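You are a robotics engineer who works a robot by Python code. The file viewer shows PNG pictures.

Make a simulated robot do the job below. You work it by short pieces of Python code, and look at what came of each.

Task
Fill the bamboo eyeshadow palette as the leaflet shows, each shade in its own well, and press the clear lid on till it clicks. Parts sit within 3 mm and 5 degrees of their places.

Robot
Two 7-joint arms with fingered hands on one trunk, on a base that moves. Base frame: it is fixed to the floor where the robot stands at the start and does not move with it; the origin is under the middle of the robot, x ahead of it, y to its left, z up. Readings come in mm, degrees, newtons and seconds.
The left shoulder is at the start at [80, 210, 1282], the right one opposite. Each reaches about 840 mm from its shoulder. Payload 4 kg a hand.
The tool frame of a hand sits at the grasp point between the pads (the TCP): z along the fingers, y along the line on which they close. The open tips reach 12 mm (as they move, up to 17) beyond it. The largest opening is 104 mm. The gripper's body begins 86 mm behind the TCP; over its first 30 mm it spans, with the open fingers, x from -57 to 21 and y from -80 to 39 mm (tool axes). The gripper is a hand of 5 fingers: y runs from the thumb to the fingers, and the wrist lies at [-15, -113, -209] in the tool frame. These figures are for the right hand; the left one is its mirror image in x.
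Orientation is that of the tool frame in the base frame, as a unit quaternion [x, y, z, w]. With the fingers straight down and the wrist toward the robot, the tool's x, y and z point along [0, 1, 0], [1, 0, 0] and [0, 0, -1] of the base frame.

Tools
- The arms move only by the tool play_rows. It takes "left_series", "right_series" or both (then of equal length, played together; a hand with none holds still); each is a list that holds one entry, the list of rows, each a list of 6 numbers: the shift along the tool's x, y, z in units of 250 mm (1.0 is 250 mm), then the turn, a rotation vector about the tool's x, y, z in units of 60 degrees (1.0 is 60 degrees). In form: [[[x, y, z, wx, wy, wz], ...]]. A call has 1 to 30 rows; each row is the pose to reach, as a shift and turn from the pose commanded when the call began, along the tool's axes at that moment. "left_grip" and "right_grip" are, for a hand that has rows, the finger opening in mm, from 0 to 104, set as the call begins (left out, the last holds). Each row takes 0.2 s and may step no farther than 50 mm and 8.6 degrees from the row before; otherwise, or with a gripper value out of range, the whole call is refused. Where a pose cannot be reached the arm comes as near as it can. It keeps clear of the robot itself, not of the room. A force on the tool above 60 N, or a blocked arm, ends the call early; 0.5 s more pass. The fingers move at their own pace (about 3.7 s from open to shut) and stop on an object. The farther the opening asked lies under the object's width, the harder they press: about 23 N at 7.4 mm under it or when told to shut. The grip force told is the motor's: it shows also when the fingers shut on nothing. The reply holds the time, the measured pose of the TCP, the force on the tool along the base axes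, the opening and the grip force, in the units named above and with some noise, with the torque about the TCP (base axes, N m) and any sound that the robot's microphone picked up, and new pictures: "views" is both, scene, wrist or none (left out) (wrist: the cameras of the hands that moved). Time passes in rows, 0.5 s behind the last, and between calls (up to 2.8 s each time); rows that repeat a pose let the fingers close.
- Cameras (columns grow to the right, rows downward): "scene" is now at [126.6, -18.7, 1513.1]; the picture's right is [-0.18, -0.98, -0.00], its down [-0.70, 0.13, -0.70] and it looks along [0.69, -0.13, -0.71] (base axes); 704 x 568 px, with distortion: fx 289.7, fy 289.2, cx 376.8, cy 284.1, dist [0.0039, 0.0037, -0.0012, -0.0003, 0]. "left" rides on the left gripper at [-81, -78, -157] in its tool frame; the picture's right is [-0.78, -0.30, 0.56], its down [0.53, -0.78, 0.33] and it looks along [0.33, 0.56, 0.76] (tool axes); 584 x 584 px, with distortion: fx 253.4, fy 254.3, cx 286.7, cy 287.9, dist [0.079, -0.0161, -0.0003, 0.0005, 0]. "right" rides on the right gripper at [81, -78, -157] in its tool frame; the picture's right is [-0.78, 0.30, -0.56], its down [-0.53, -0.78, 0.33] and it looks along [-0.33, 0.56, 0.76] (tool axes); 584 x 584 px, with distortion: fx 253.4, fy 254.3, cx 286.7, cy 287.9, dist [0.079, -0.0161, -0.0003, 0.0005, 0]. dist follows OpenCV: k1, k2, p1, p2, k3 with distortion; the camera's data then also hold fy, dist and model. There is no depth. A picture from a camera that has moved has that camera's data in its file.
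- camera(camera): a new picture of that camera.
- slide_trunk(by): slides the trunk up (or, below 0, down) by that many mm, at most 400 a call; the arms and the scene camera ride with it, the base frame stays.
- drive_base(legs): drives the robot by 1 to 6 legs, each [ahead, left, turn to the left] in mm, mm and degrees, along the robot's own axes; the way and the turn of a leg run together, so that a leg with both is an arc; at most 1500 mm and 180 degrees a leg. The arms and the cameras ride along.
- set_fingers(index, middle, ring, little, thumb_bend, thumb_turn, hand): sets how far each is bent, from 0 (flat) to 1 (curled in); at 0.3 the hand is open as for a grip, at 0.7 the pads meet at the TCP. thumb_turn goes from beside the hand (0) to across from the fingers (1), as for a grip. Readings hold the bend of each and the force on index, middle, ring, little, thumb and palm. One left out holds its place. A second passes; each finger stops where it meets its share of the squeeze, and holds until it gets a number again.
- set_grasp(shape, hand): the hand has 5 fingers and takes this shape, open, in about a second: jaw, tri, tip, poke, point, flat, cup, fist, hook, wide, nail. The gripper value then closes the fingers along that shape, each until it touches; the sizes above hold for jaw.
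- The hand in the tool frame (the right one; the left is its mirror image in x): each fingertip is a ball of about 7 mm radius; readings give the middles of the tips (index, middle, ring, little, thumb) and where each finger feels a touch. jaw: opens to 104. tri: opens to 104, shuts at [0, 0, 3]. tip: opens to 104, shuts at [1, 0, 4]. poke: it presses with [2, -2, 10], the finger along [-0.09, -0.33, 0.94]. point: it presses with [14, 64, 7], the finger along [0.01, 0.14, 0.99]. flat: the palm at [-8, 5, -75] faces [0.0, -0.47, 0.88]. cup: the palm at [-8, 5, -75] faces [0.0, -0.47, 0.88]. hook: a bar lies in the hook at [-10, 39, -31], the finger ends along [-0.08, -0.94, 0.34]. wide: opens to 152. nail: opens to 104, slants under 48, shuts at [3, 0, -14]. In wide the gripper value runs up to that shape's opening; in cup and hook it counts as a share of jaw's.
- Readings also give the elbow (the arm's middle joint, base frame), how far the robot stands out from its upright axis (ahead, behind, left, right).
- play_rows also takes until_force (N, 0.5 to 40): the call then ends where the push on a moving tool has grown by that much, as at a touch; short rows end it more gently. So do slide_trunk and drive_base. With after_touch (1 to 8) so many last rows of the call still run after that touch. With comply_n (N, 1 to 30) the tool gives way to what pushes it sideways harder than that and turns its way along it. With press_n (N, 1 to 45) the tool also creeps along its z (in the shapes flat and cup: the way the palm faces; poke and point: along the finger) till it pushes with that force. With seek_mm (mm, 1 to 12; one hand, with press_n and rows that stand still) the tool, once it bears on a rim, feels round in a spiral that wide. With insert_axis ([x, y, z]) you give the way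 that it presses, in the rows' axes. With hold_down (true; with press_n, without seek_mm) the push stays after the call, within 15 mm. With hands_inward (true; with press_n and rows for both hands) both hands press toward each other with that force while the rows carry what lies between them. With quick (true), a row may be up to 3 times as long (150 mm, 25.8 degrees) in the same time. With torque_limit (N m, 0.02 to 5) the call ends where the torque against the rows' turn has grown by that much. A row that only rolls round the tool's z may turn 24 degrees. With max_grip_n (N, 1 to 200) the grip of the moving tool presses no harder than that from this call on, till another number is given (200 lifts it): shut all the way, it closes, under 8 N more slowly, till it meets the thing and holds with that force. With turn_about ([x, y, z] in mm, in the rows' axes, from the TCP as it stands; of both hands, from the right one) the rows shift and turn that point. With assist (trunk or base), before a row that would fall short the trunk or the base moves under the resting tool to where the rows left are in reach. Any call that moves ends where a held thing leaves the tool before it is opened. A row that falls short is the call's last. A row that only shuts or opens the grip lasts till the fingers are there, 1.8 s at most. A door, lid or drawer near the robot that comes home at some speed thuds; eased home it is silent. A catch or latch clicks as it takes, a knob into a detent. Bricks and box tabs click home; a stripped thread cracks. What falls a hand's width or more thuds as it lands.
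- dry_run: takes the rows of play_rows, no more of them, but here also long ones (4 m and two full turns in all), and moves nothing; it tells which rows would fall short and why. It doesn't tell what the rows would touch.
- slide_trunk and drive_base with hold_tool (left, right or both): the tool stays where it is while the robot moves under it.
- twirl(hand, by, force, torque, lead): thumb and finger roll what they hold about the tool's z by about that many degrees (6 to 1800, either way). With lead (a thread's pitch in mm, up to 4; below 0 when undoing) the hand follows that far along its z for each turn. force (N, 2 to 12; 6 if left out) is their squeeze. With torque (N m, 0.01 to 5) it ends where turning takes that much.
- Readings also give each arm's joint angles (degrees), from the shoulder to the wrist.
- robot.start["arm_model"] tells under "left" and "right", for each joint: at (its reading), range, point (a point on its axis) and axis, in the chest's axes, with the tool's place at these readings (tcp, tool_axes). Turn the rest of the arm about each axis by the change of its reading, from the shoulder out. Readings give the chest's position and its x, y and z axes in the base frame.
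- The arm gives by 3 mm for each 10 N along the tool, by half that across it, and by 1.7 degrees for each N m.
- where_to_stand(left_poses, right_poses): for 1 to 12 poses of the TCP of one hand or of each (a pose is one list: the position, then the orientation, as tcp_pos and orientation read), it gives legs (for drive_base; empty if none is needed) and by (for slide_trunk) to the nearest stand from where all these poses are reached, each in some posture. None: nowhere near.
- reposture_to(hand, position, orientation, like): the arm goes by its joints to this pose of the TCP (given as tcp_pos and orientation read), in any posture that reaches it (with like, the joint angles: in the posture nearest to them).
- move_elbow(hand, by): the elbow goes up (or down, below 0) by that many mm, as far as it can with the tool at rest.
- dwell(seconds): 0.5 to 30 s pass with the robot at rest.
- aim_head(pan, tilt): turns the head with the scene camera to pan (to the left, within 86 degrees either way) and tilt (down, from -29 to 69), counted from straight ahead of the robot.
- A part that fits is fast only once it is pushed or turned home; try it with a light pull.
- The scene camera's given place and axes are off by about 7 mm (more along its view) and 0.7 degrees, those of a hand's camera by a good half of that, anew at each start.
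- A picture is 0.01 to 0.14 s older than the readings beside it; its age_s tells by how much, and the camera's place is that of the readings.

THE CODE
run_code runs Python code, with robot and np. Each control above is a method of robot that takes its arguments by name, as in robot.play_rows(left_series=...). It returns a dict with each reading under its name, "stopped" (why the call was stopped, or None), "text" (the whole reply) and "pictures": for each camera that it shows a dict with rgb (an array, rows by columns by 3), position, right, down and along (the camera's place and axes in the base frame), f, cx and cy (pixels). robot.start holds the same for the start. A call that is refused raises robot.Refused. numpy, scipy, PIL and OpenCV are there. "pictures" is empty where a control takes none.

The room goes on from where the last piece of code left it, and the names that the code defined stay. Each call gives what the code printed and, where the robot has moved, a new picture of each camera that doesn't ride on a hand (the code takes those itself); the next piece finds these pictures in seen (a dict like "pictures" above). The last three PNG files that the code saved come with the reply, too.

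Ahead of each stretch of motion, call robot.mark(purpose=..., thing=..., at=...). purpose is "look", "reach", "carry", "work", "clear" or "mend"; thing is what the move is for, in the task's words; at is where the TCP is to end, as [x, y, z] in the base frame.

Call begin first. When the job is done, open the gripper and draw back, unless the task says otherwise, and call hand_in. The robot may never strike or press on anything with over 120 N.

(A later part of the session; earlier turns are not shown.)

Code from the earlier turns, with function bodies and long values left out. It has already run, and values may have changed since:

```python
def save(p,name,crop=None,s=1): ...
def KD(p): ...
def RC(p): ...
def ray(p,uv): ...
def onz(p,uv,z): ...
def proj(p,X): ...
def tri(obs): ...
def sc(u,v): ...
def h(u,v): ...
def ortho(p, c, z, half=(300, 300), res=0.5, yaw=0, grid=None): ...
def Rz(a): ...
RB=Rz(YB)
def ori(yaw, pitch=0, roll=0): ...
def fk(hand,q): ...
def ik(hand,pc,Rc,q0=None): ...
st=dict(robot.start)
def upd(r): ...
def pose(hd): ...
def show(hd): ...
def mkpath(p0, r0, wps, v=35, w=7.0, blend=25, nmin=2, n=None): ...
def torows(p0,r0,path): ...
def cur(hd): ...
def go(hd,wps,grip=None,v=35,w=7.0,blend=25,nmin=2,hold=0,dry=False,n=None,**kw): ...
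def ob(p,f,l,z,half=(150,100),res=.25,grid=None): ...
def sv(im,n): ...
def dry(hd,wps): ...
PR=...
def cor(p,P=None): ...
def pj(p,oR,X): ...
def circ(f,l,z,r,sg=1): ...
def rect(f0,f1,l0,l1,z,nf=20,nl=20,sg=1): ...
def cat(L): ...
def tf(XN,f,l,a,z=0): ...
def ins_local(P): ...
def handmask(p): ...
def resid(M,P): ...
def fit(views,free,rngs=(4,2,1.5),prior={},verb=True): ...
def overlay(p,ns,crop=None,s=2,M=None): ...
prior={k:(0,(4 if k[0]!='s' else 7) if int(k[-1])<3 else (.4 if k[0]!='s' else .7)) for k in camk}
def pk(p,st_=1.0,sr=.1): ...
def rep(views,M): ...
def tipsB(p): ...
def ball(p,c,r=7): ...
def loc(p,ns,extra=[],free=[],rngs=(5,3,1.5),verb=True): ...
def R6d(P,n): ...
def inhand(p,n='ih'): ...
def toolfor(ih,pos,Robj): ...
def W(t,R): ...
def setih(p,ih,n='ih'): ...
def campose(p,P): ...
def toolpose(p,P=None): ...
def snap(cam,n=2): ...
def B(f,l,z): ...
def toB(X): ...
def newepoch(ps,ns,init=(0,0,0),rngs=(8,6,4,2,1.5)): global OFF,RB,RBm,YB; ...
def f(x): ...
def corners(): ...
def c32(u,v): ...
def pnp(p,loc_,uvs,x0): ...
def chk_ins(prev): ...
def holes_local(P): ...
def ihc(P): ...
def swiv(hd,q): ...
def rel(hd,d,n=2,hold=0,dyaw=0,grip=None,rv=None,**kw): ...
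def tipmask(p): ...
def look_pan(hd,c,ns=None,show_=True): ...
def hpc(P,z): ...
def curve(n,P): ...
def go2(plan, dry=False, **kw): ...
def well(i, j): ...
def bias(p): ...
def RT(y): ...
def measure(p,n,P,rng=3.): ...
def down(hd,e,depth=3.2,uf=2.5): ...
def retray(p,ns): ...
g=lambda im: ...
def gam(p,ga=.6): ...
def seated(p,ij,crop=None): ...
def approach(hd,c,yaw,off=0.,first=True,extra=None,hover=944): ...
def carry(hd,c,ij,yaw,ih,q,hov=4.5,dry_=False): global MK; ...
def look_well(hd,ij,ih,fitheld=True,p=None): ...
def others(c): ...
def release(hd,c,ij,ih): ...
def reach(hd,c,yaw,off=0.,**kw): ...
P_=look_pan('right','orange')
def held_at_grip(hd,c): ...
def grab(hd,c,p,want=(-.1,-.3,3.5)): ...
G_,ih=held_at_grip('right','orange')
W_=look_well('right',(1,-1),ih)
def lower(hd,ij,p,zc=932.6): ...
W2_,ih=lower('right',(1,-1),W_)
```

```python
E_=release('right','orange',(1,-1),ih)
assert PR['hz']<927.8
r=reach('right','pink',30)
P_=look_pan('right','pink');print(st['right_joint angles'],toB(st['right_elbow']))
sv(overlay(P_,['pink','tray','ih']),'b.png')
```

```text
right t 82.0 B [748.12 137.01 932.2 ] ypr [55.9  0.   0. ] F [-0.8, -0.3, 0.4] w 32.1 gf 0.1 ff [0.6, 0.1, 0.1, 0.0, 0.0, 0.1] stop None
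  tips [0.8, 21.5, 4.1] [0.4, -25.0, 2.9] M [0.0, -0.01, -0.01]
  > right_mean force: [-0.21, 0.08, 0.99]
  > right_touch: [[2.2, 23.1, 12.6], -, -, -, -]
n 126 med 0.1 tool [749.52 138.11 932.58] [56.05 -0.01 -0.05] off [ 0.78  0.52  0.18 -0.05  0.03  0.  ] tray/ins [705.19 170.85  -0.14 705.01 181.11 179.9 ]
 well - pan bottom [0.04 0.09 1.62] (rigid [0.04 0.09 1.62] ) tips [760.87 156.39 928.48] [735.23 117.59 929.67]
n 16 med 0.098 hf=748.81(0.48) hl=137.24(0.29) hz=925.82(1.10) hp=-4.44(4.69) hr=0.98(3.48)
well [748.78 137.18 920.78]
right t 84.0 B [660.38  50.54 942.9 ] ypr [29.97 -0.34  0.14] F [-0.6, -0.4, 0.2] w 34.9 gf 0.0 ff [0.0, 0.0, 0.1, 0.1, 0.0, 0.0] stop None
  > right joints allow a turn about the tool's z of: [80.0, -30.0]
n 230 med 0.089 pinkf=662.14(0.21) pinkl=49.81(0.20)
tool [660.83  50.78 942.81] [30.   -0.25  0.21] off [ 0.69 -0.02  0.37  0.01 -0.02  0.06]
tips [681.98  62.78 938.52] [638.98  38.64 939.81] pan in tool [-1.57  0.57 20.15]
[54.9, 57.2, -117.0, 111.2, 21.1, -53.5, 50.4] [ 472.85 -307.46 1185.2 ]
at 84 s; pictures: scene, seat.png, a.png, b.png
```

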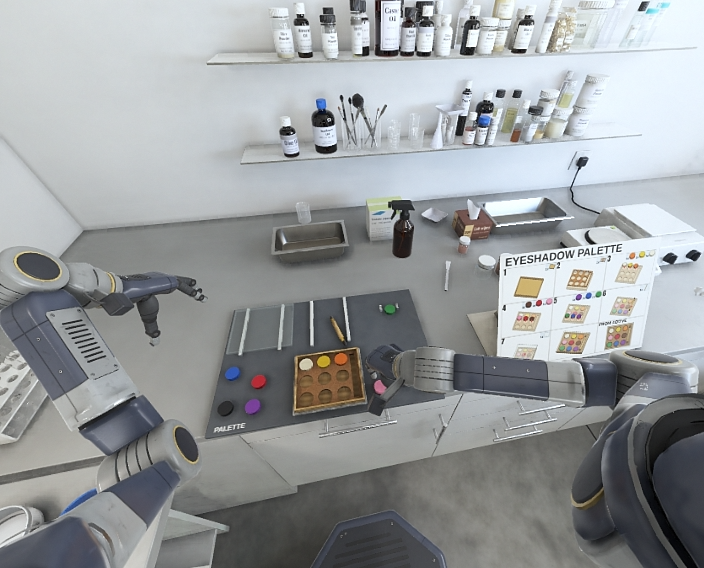

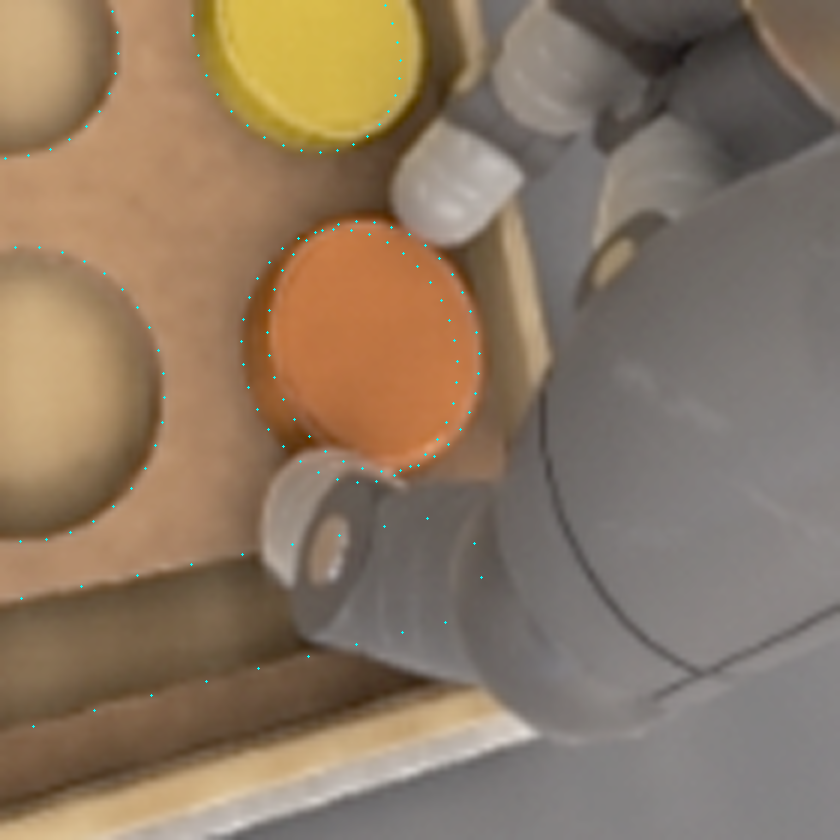

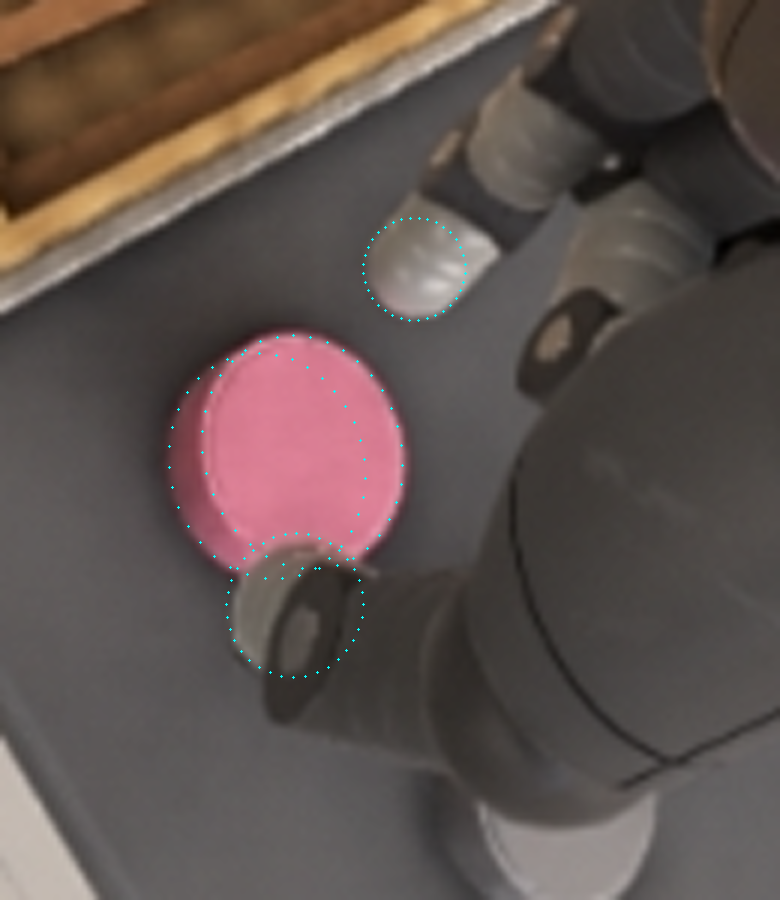

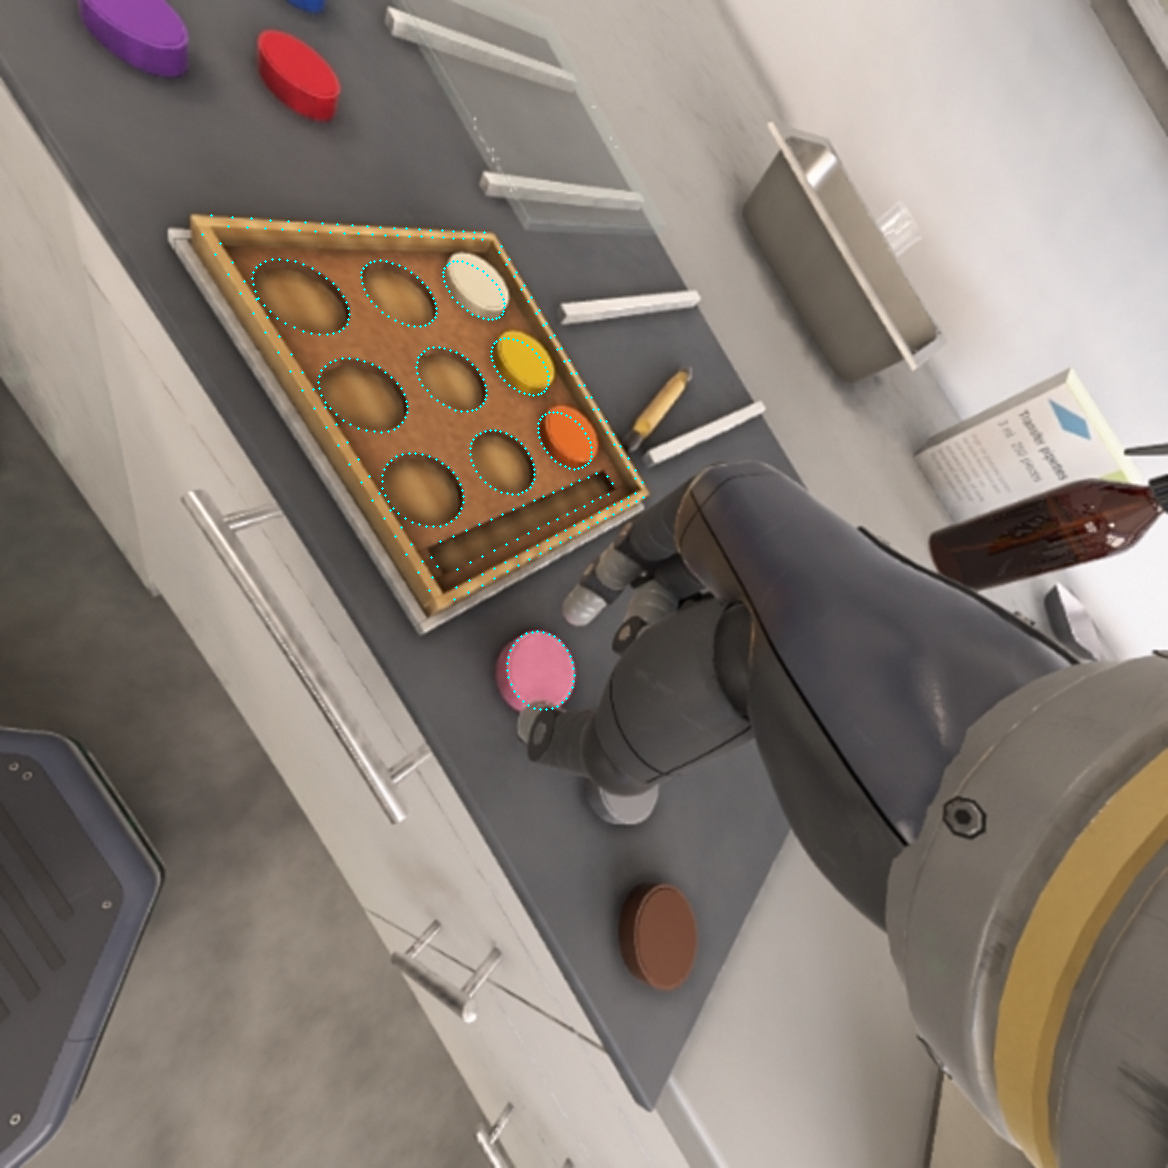

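```python
RP_pink=P_
G_,ih=grab('right','pink',P_)
carry('right','pink',(0,1),32,ih,G_)
W_=look_well('right',(0,1),ih)
```

```text
right t 85.2 B [663.66  48.51 926.4 ] ypr [29.97 -0.25  0.06] F [0.2, 0.1, -0.4] w 39.5 gf 0.1 ff [0.1, 0.1, 0.1, 0.0, 0.1, 0.0] stop None
  > right joints allow a turn about the tool's z of: [90.0, -40.0]
n 212 med 0.094 pinkf=662.12(0.20) pinkl=49.83(0.18)
tool [664.04  49.5  927.4 ] [30.02 -0.16  0.13] off [ 1.01  1.02 -0.94  0.04 -0.04  0.07]
tips [687.26  62.7  923.57] [640.32  35.8  924.22] pan in tool [ 1.23 -1.51  4.73]
residual [-1.71  0.55 -1.23]
right t 86.9 B [661.8   48.85 924.2 ] ypr [29.97 -0.17  0.15] F [0.7, 0.0, 0.6] w 27.8 gf 5.0 ff [4.5, 0.0, 0.1, 0.0, 5.1, 0.1] stop None
  tips [-0.6, 20.5, 4.5] [0.2, -21.9, 2.7] M [-0.05, 0.03, 0.0]
  > right_mean force: [-0.05, -0.03, 0.47]
  > right_touch: [[-0.1, 15.2, 3.9], -, -, -, [-0.8, -15.3, 4.6]]
n 202 med 0.088 pinkf=661.97(0.26) pinkl=49.92(0.20)
tool [662.65  49.89 925.55] [30.05 -0.19  0.18] off [ 1.89  2.   -0.75  0.03 -0.02  0.04]
tips [680.7   59.65 921.12] [643.6   39.11 922.78] pan in tool [ 0.36 -0.59  2.89]
in hand [ 0.47 -0.63  2.89]
right t 89.8 B [704.16 228.01 939.6 ] ypr [32.25 -0.09  0.07] F [-0.7, 0.0, 0.4] w 26.9 gf 5.0 ff [4.3, 0.0, 0.1, 0.1, 4.2, 0.0] stop None
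  > right joints allow a turn about the tool's z of: [130.0, -130.0]
[10.3, 54.4, -93.8, 85.6, 24.0, -60.8, 56.7]
n 130 med 0.11 tool [704.75 225.95 939.94] [32.28 -0.04 -0.07] off [ 1.33  0.44  0.79 -0.03  0.03  0.01] tray/ins [705.06 170.89  -0.14 705.1  181.   179.85]
 held n [14, 11] med 0.11 slip [-0.28  0.31 -0.01]
 well - pan bottom [ 1.52 -1.42 -6.26] (rigid [ 1.24 -1.1  -6.27] ) tips [722.41 236.39 935.46] [686.13 214.42 937.23]
at 90 s; pictures: scene, grip.png, a.png
```

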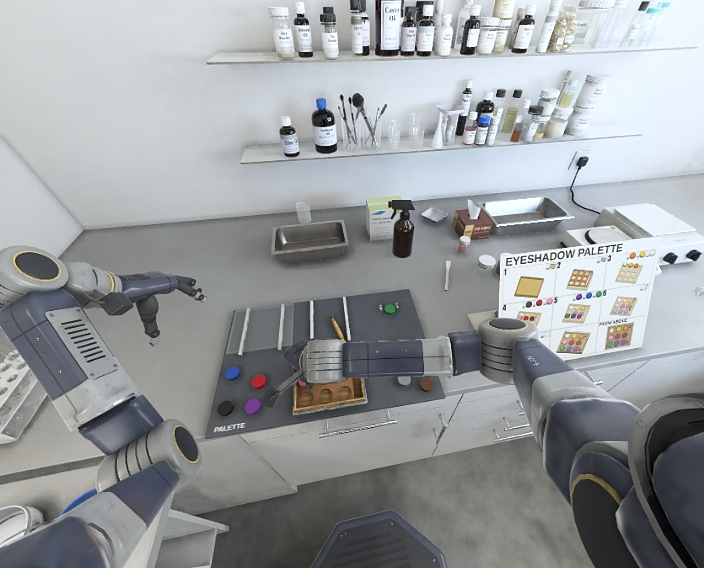

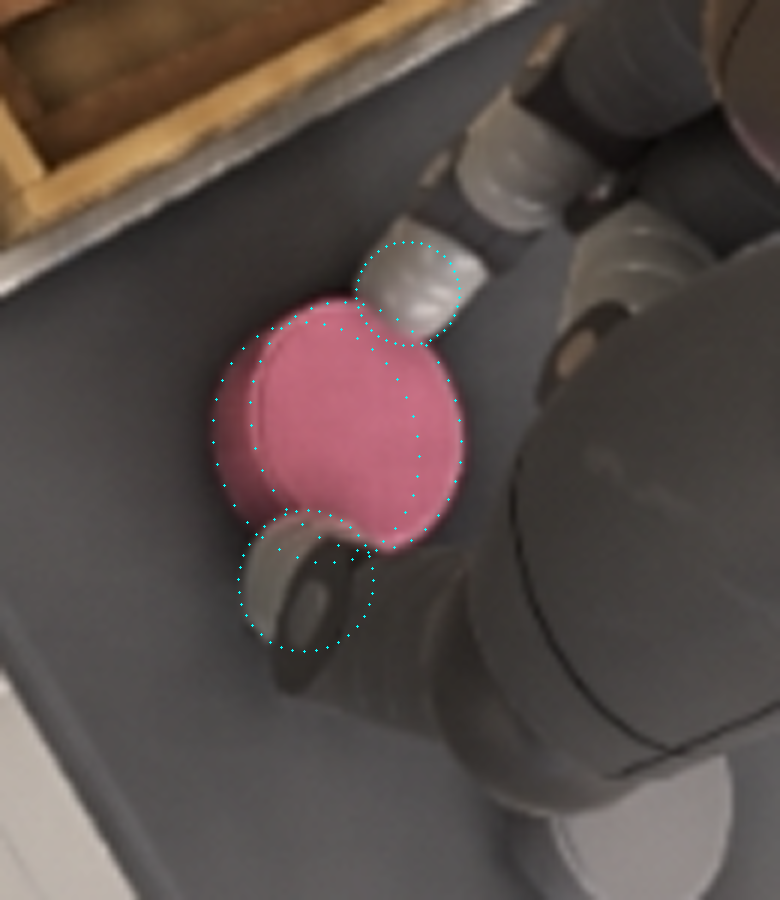

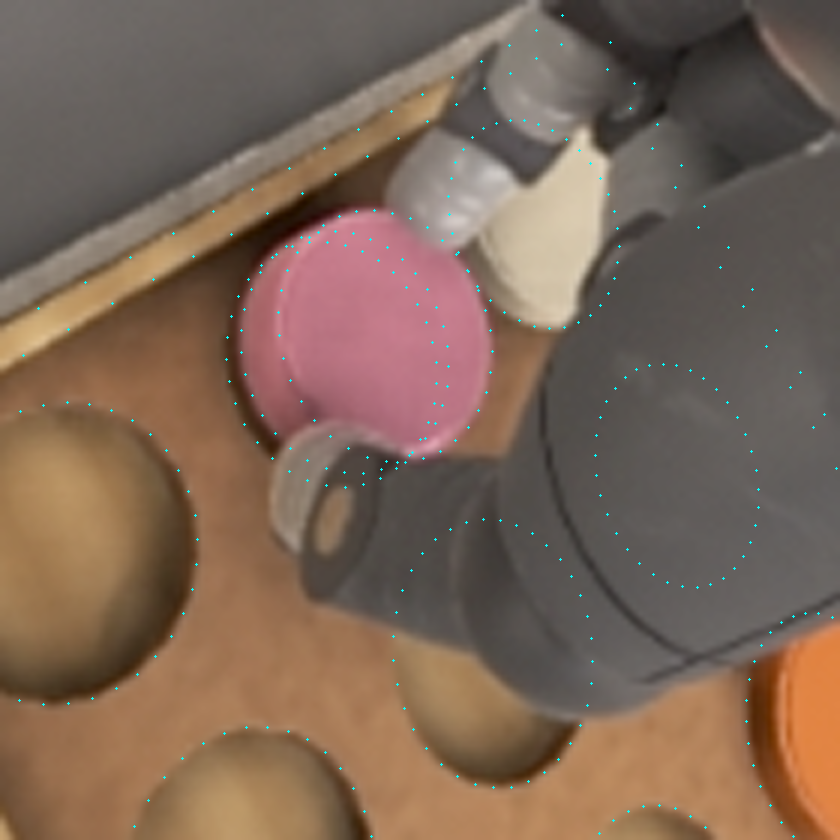

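```python
def place(hd,ij,p,zc=932.6):
    e=p['err']
    if np.hypot(*e[:2])>1.0:
        assert np.hypot(*e[:2])<5
        ih=inhand(p,'h');rel(hd,(.85*e[0],.85*e[1],min(-.5,e[2]+2)),2);p=look_well(hd,ij,ih)
    return lower(hd,ij,p,zc)
W2_,ih=place('right',(0,1),W_);print(st['right_touch'])
```

```text
right t 90.6 B [706.55 224.98 933.6 ] ypr [32.25  0.    0.  ] F [0.2, -0.4, 0.4] w 26.9 gf 5.2 ff [4.3, 0.0, 0.0, 0.0, 4.2, 0.0] stop None
  tips [-0.6, 20.5, 4.5] [0.2, -21.9, 2.7] M [0.02, -0.02, -0.04]
  > right_touch: [[0.4, 15.1, 3.5], -, -, -, [0.4, -16.4, 3.7]]
n 134 med 0.11 tool [707.75 224.53 934.68] [32.18  0.03 -0.12] off [ 1.35  0.22  0.96 -0.01  0.03  0.  ] tray/ins [704.94 170.92  -0.19 704.96 181.04 179.79]
 held n [14, 11] med 0.07 slip [ 0.08 -0.16 -0.01]
 well - pan bottom [-1.64  0.21 -0.99] (rigid [-1.56  0.05 -1.  ] ) tips [725.42 234.94 930.17] [689.11 213.03 931.99]
right t 91.4 B [703.99 222.77 931.1 ] ypr [32.25 -0.07 -0.09] F [1.1, -0.1, -0.1] w 27.9 gf 5.3 ff [5.0, 0.0, 0.0, 0.0, 4.4, 0.0] stop None
  > right joints allow a turn about the tool's z of: [130.0, -130.0]
n 127 med 0.09 tool [704.72 224.55 932.61] [32.16 -0.02 -0.04] off [ 0.93  0.51  0.43 -0.04  0.03 -0.04] tray/ins [704.65 170.73  -0.21 704.67 180.85 179.76]
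 held n [14] med 0.11 slip [ 0.06 -0.07 -0.  ]
 well - pan bottom [1.06 0.05 1.08] (rigid [ 1.12 -0.02  1.08] ) tips [722.4  234.95 928.11] [686.08 213.06 929.9 ]
[[-0.2, 15.8, 4.1], None, None, None, [-0.5, -15.4, 4.1]]
at 91 s; pictures: scene, a.png
```

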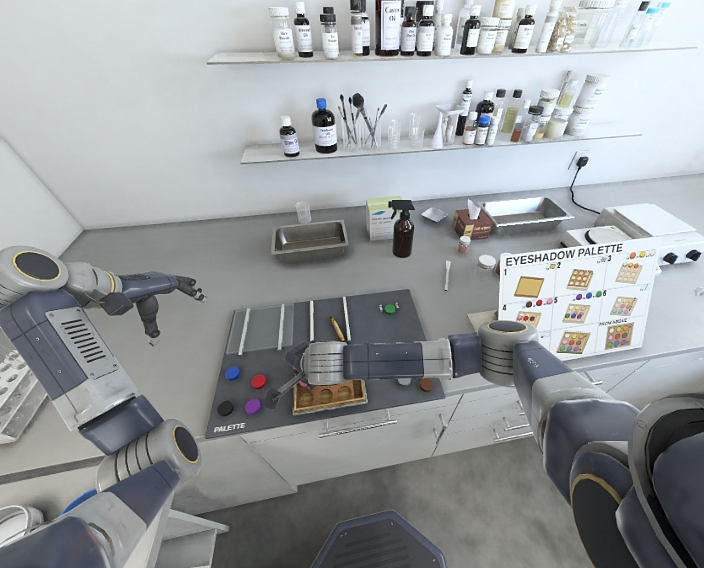

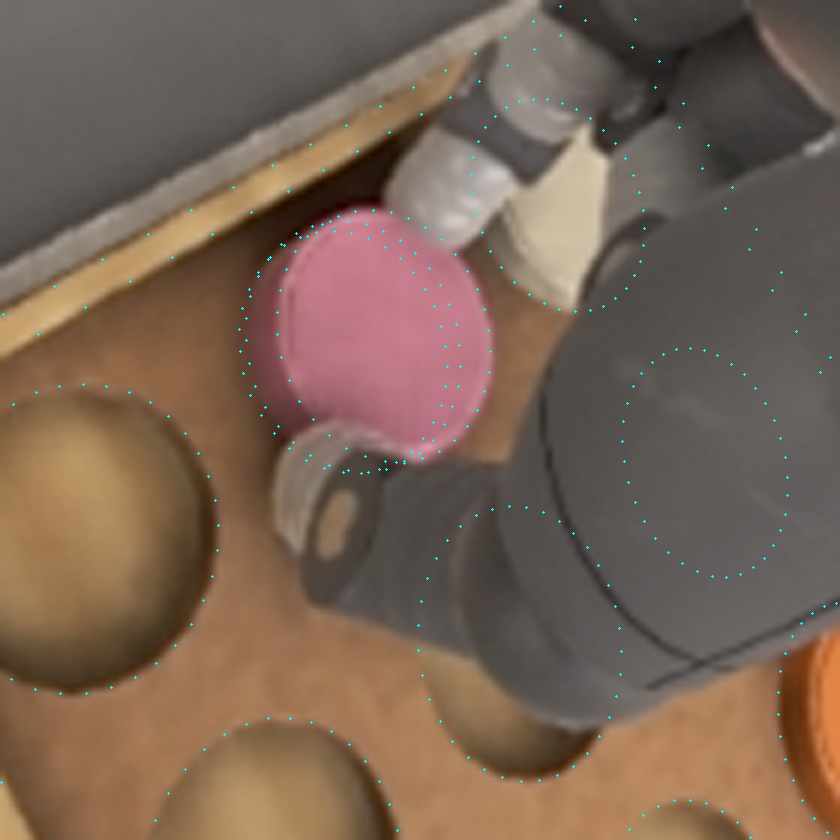

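```python
E_=release('right','pink',(0,1),ih)
```

```text
right t 92.5 B [704.08 222.81 931.2 ] ypr [32.25 -0.09  0.07] F [-0.5, 0.0, 1.4] w 34.1 gf 0.0 ff [0.1, 0.0, 0.0, 0.1, 0.0, 0.0] stop None
  tips [-0.1, 24.2, 4.1] [-0.3, -24.6, 3.3] M [-0.02, 0.03, 0.0]
  > right_mean force: [0.04, -0.09, 0.15]
n 124 med 0.11 tool [704.87 224.61 932.67] [32.15 -0.01 -0.03] off [ 1.02  0.54  0.42 -0.04  0.02 -0.04] tray/ins [704.69 170.75  -0.24 704.69 180.89 179.76]
 well - pan bottom [ 0.98 -0.04  1.01] (rigid [ 0.98 -0.04  1.01] ) tips [725.42 237.4  928.58] [684.21 211.26 929.37]
n 18 med 0.05 hf=704.87(0.49) hl=224.68(0.29) hz=925.97(0.99) hp=-0.38(3.84) hr=-1.25(2.87)
well [704.87 224.74 920.78]
at 93 s; pictures: scene, a.png, seat.png
```

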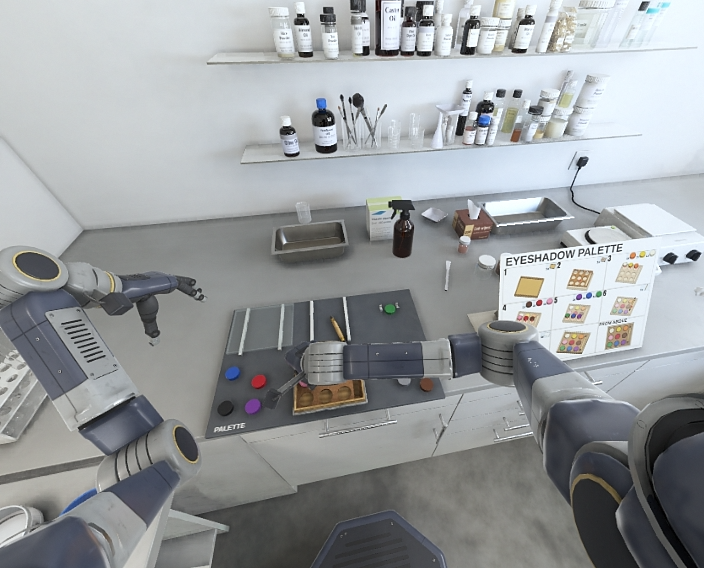

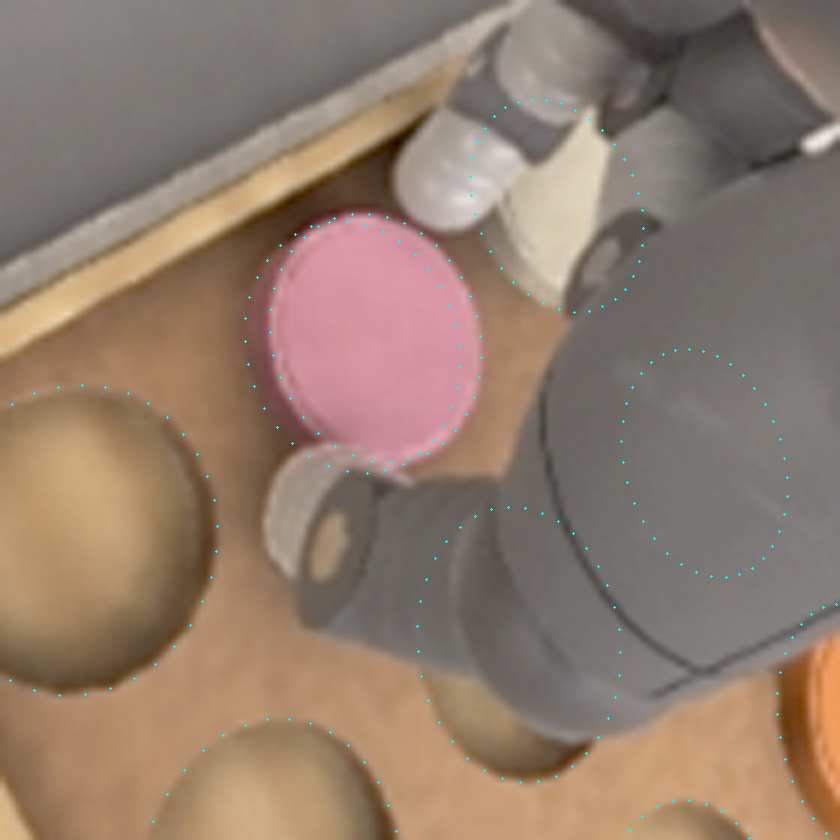

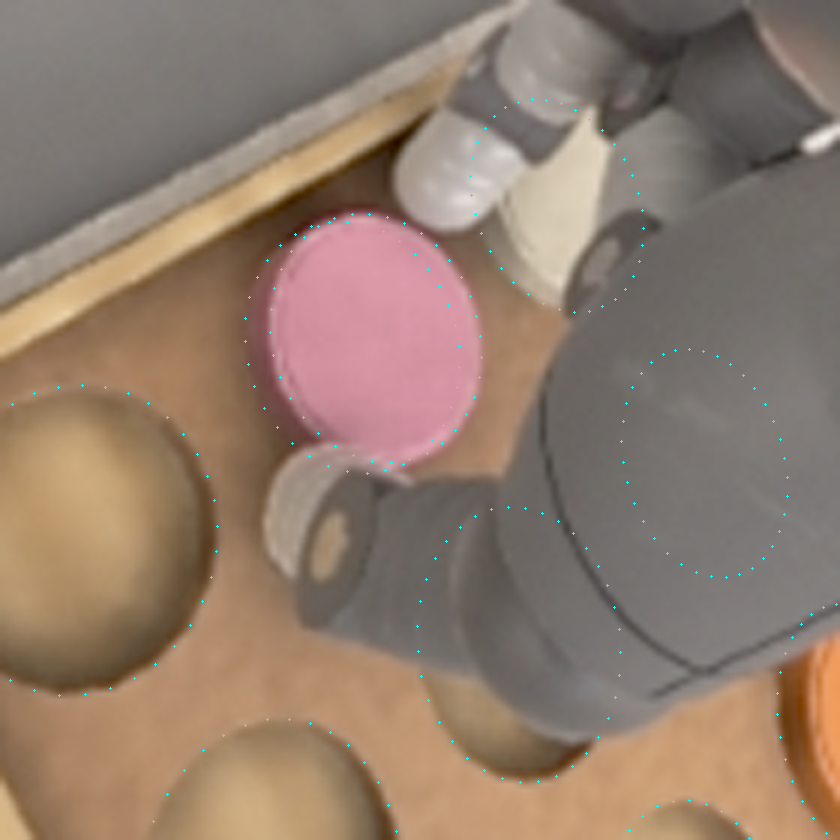

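```python
r=reach('right','red',55)
P_=look_pan('right','red');print(st['right_joint angles'],toB(st['right_elbow']),st['left_contact_force'])
sv(overlay(P_,['red','blue','purple','tray']),'b.png')
```

```text
right t 94.8 B [724.46 339.83 944.7 ] ypr [55.14 -0.2   0.11] F [0.9, 1.0, 1.0] w 34.1 gf 0.0 ff [0.0, 0.0, 0.1, 0.0, 0.0, 0.0] stop None
  > right joints allow a turn about the tool's z of: [90.0, -60.0]
n 161 med 0.116 redf=724.29(0.21) redl=337.89(0.21)
tool [725.27 339.23 945.07] [55.1  -0.18 -0.04] off [ 0.63  0.52 -1.23 -0.04  0.03  0.07]
tips [739.21 359.03 941.05] [711.45 318.89 941.69] pan in tool [ 0.06 -1.73 22.4 ]
[-10.5, 62.7, -87.2, 59.9, 48.8, -44.0, 26.2] [ 599.92  -51.76 1200.  ] [0.5, 0.0, -0.3]
at 95 s; pictures: scene, a.png, b.png
```

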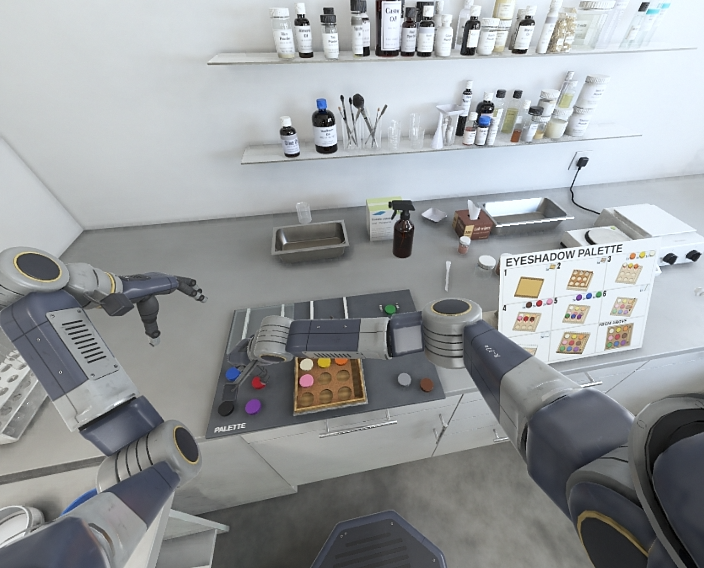

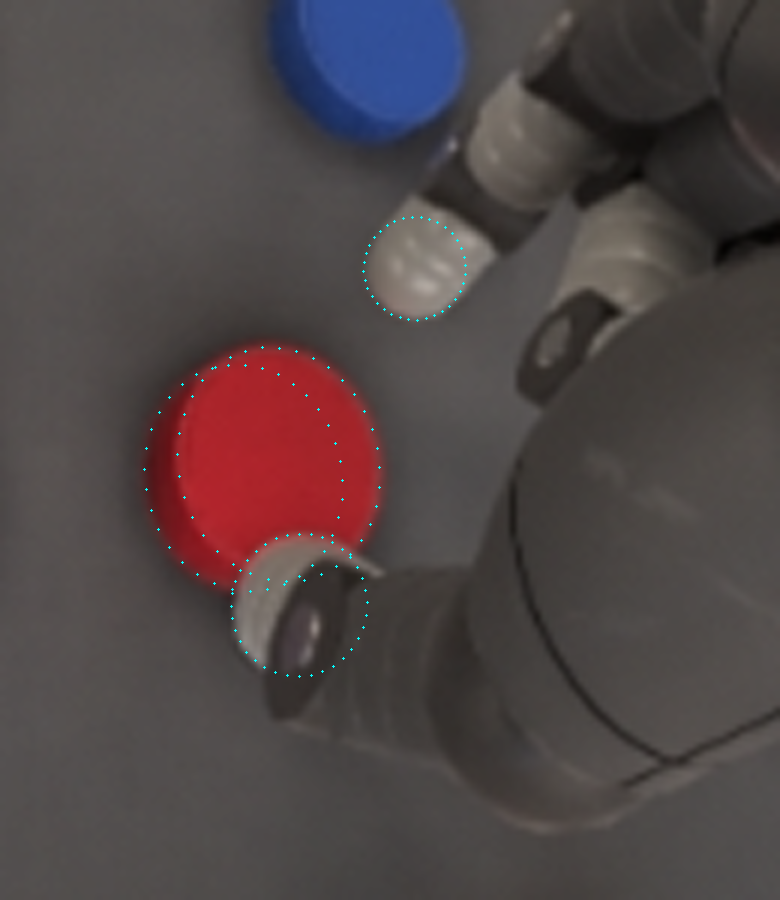

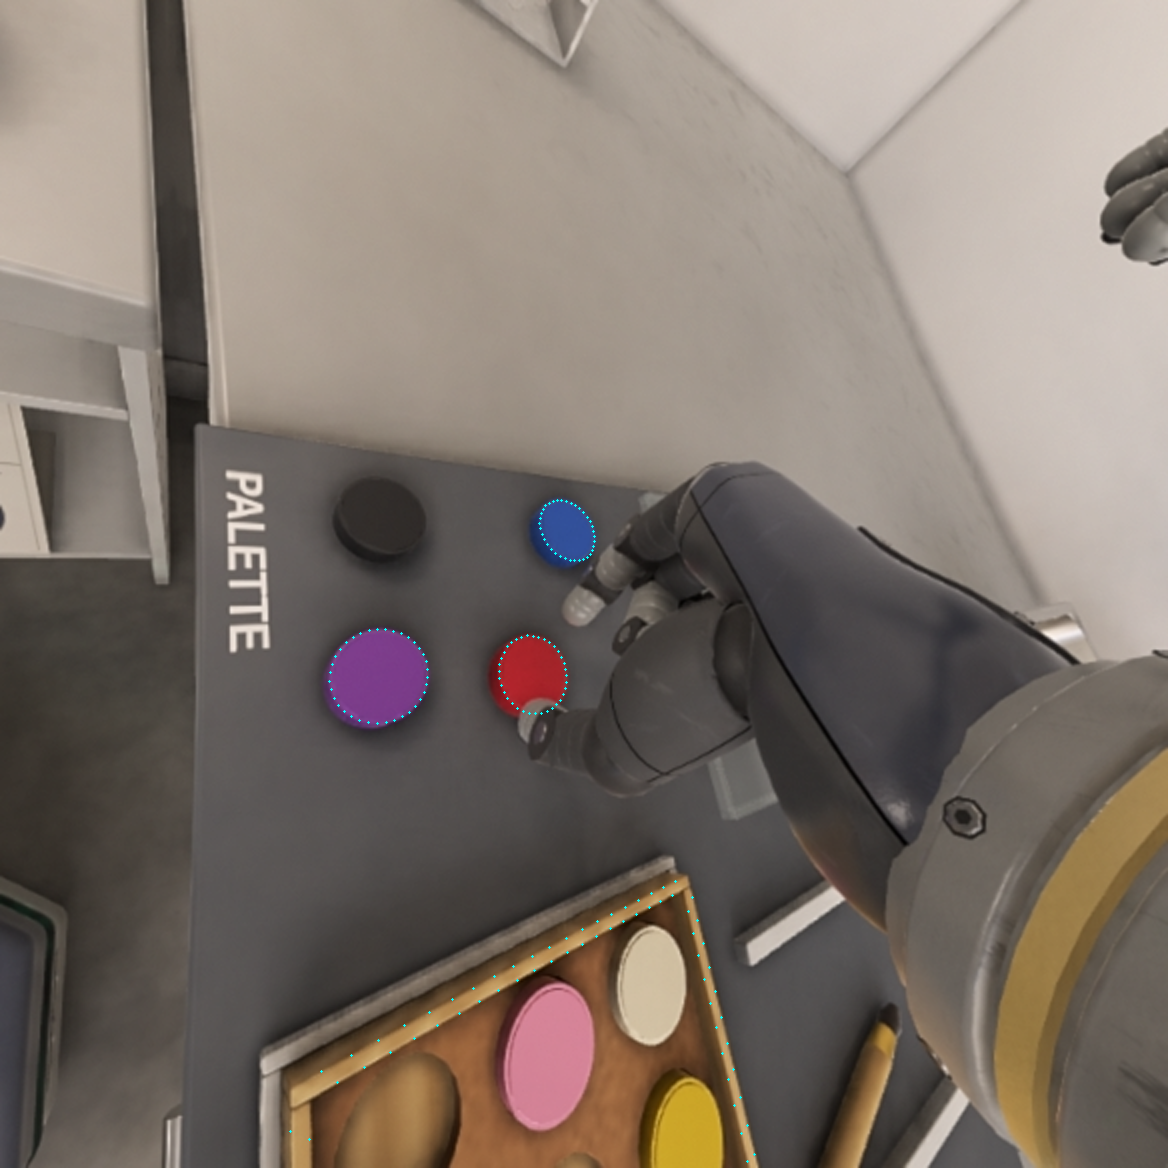

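```python
G_,ih=grab('right','red',P_)
carry('right','red',(0,0),45,ih,G_)
W_=look_well('right',(0,0),ih);print('bias',bias(W_))
```

```text
right t 95.9 B [721.57 337.61 924.9 ] ypr [55.14 -0.1   0.05] F [0.5, 0.5, -0.9] w 38.9 gf 0.1 ff [0.1, 0.2, 0.0, 0.0, 0.0, 0.0] stop None
  > right joints allow a turn about the tool's z of: [90.0, -60.0]
n 148 med 0.104 redf=724.24(0.21) redl=337.91(0.19)
tool [722.97 337.31 925.45] [55.02 -0.14 -0.08] off [ 1.44 -0.58 -0.45 -0.03 -0.   -0.01]
tips [737.96 359.42 922.11] [706.45 314.22 922.48] pan in tool [-0.7   1.21  2.78]
residual [1.35 0.89 0.72]
right t 97.0 B [725.36 336.21 925.3 ] ypr [55.14 -0.2   0.11] F [-1.1, -0.9, -0.5] w 29.0 gf 5.5 ff [4.0, 0.0, 0.0, 0.0, 3.9, 0.0] stop None
  tips [-0.1, 19.5, 3.8] [-0.7, -22.3, 3.1] M [0.0, 0.03, -0.01]
  > right_mean force: [0.18, -0.11, 0.36]
  > right_touch: [[1.2, 14.9, 4.6], -, -, -, [0.5, -16.8, 5.2]]
n 147 med 0.136 redf=724.19(0.24) redl=337.66(0.22)
tool [725.   337.26 926.99] [55.11 -0.28 -0.05] off [ 1.2   0.89  0.73 -0.04  0.04  0.02]
tips [736.25 353.21 923.29] [712.83 318.58 923.78] pan in tool [ 0.9  -0.16  4.33]
in hand [ 1.01 -0.23  4.33]
right t 99.6 B [705.25 180.11 936.9 ] ypr [45.11 -0.1   0.06] F [0.9, -0.9, 0.2] w 29.3 gf 4.5 ff [4.8, 0.0, 0.0, 0.0, 4.2, 0.0] stop None
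  > right joints allow a turn about the tool's z of: [170.0, -160.0]
[24.2, 55.0, -98.6, 90.1, 33.9, -50.7, 35.4]
n 99 med 0.08 tool [705.54 179.96 938.27] [44.99 -0.09 -0.01] off [ 0.8   0.1   0.14  0.01  0.01 -0.01] tray/ins [704.51 170.74  -0.33 704.48 180.96 179.7 ]
 held n [13, 9] med 0.08 slip [ 0.19  0.01 -0.01]
 well - pan bottom [-0.36  0.45 -3.16] (rigid [-0.17  0.46 -3.16] ) tips [719.41 193.67 934.5 ] [690.27 163.7  935.13]
bias [0.04 0.4  0.46]
at 100 s; pictures: scene, grip.png, a.png
```

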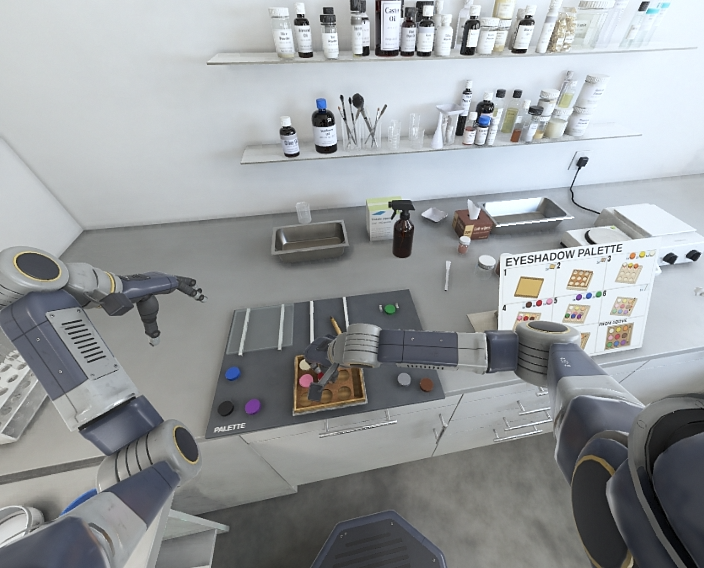

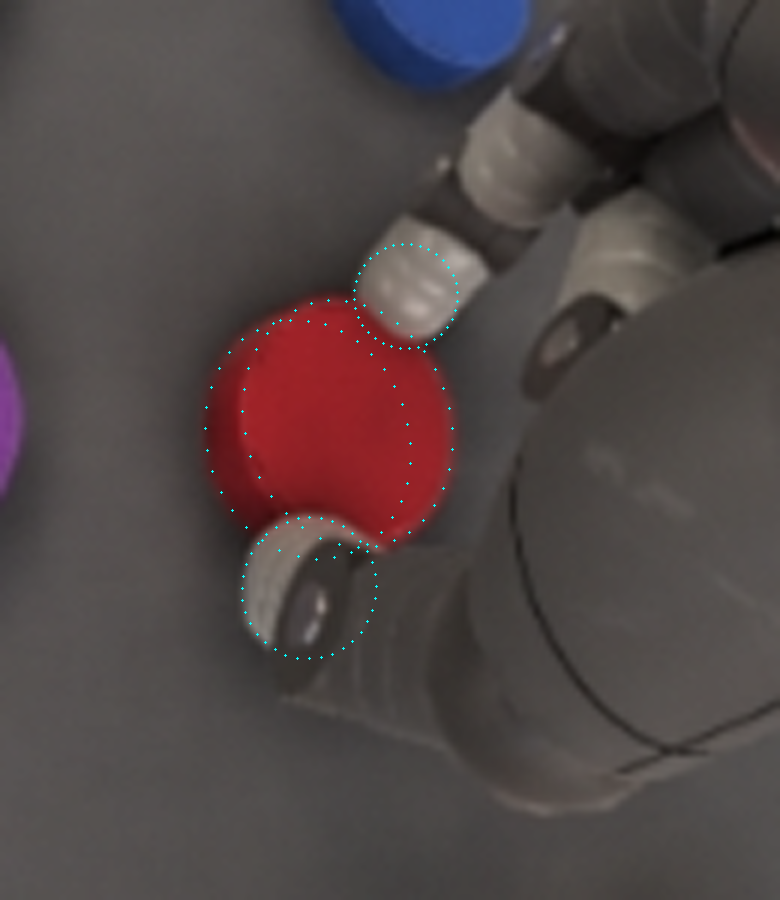

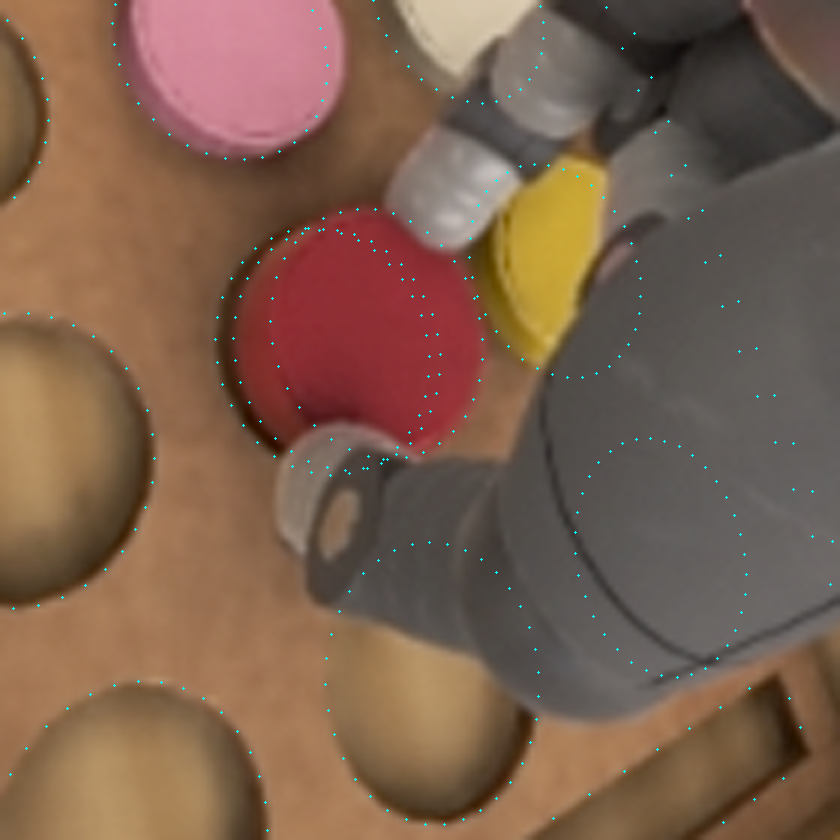

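```python
def lower(hd,ij,p,zc=932.7,gain=.6):
    ih=inhand(p,'h');e=p['err']*[gain,gain,1];dz=zc-toolpose(p)[0][2]
    assert np.hypot(*e[:2])<3 and -12<dz<0
    p0,r0=cur(hd)
    go(hd,[(p0+RB.apply([e[0],e[1],min(-.3,e[2]+2.5)]),r0),(p0+RB.apply([e[0],e[1],dz]),r0)],v=3,blend=.1,until_force=2.5)
    return look_well(hd,ij,ih),ih
W2_,ih=lower('right',(0,0),W_);print(st['right_touch'])
if W2_['err'][2]>.8 and not st['stopped']: E_=release('right','red',(0,0),ih)
```

```text
right t 100.7 B [704.65 179.98 932.6 ] ypr [45.11 -0.1   0.06] F [0.7, 0.0, 0.0] w 26.6 gf 5.2 ff [4.7, 0.0, 0.1, 0.0, 4.0, 0.1] stop None
  > right joints allow a turn about the tool's z of: [170.0, -150.0]
n 97 med 0.08 tool [704.91 179.91 933.22] [45.13 -0.17 -0.01] off [ 0.28  0.79  0.57 -0.    0.    0.03] tray/ins [704.9  170.74  -0.19 704.55 180.89 179.79]
 held n [14, 7] med 0.36 slip [-0.53  0.51 -0.01]
 well - pan bottom [ 0.86 -0.09  1.9 ] (rigid [0.33 0.42 1.89] ) tips [718.39 195.29 929.28] [689.68 163.61 930.05]
[[1.1, 15.5, 3.6], None, None, None, [0.0, -16.1, 4.6]]
right t 101.8 B [704.28 179.84 932.5 ] ypr [45.11 -0.1   0.06] F [0.0, -0.8, 0.1] w 33.4 gf 0.1 ff [0.1, 0.1, 0.0, 0.0, 0.0, 0.0] stop None
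  tips [0.3, 24.6, 3.9] [-0.1, -24.3, 3.4] M [0.01, 0.04, 0.0]
  > right_mean force: [0.22, -0.01, -0.15]
n 96 med 0.09 tool [704.6  179.76 933.1 ] [45.14 -0.14 -0.01] off [ 0.27  0.68  0.61 -0.01  0.    0.02] tray/ins [704.89 170.7   -0.18 704.53 180.84 179.79]
 well - pan bottom [0.63 0.52 2.01] (rigid [0.63 0.52 2.01] ) tips [721.74 197.42 929.26] [687.53 162.48 929.64]
n 17 med 0.089 hf=704.55(0.49) hl=180.65(0.30) hz=925.25(1.06) hp=-0.03(4.08) hr=0.58(3.10)
well [704.53 180.84 920.78]
at 102 s; pictures: scene, a.png, seat.png
```

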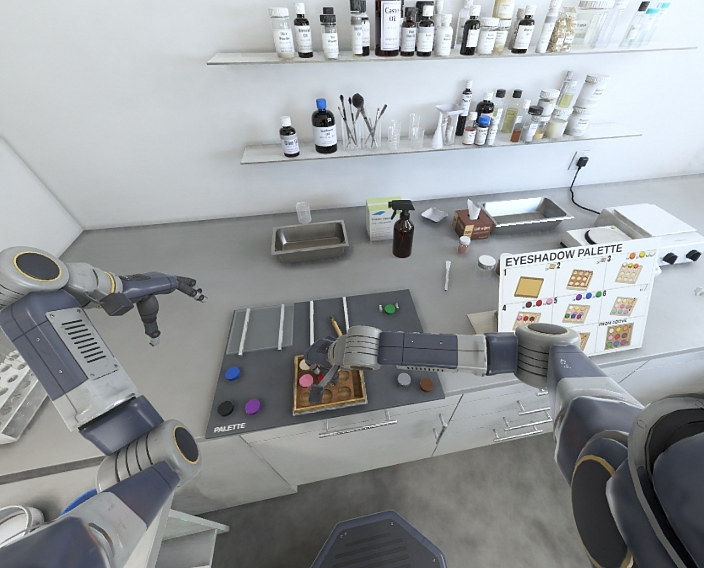

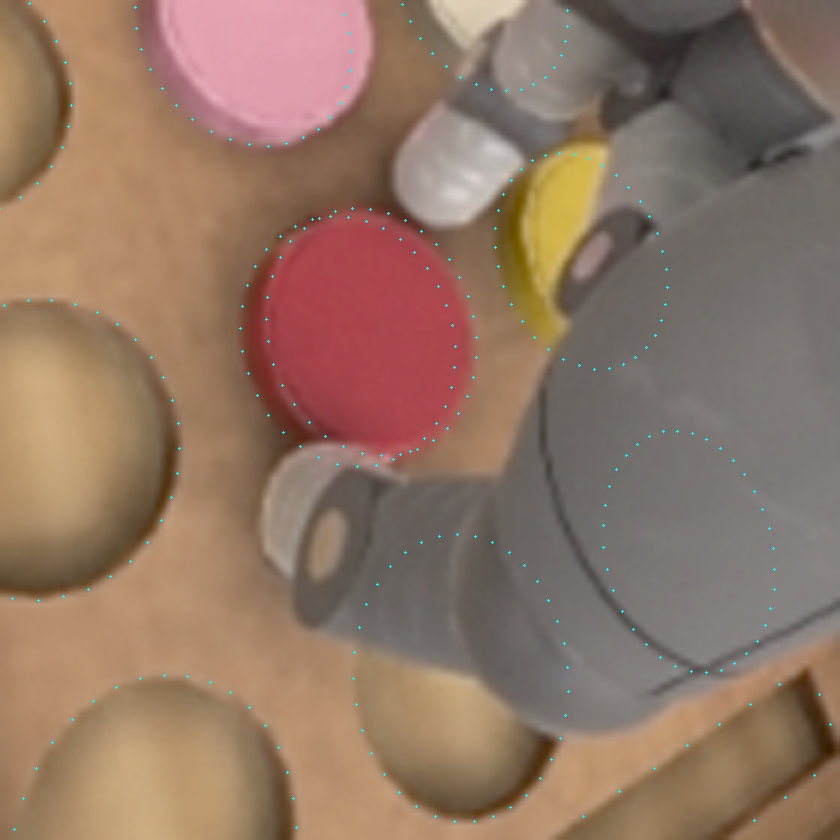

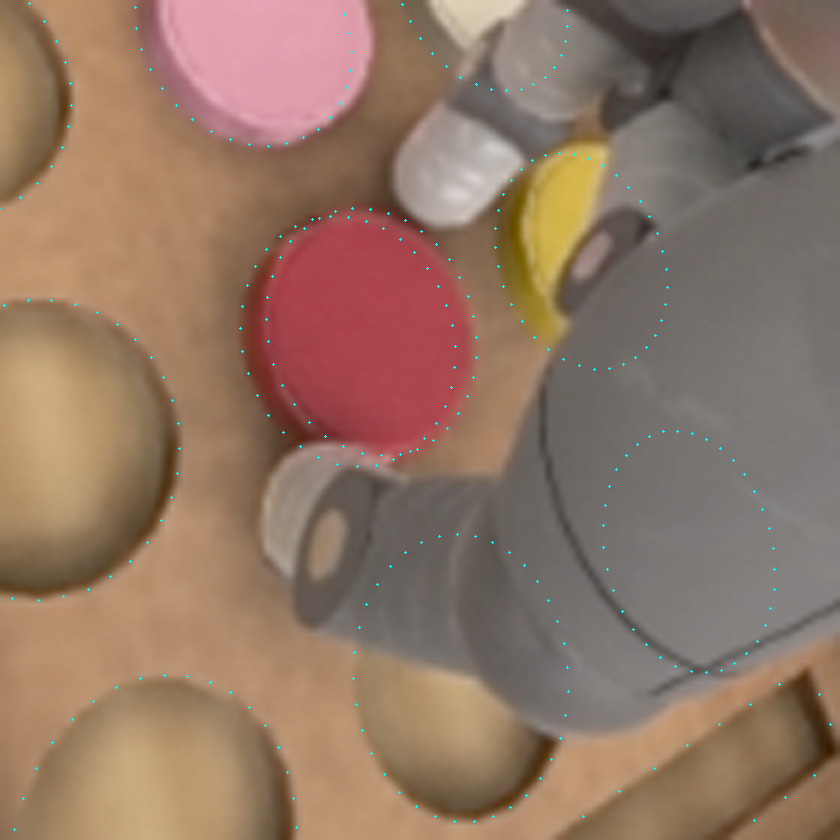

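```python
r=reach('right','brown',20)
P_=look_pan('right','brown');print(st['right_joint angles'],toB(st['right_elbow']))
sv(overlay(P_,['brown','grey','tray']),'b.png')
```

```text
right t 104.9 B [648.09 -58.96 942.4 ] ypr [20.4   0.    0.16] F [-0.3, 0.1, -0.5] w 33.8 gf 0.0 ff [0.1, 0.0, 0.0, 0.0, 0.0, 0.0] stop None
  > right joints allow a turn about the tool's z of: [70.0, -40.0]
n 172 med 0.101 brownf=647.55(0.26) brownl=-58.86(0.31)
tool [648.3  -57.64 943.64] [20.42 -0.01  0.17] off [1.38 1.85 0.36 0.03 0.02 0.02]
tips [671.25 -48.76 939.75] [625.56 -66.2  940.23] pan in tool [-0.95 -1.14 20.97]
[81.1, 59.3, -123.0, 116.1, 23.9, -47.7, 40.5] [ 360.75 -346.26 1196.4 ]
at 105 s; pictures: scene, a.png, b.png
```

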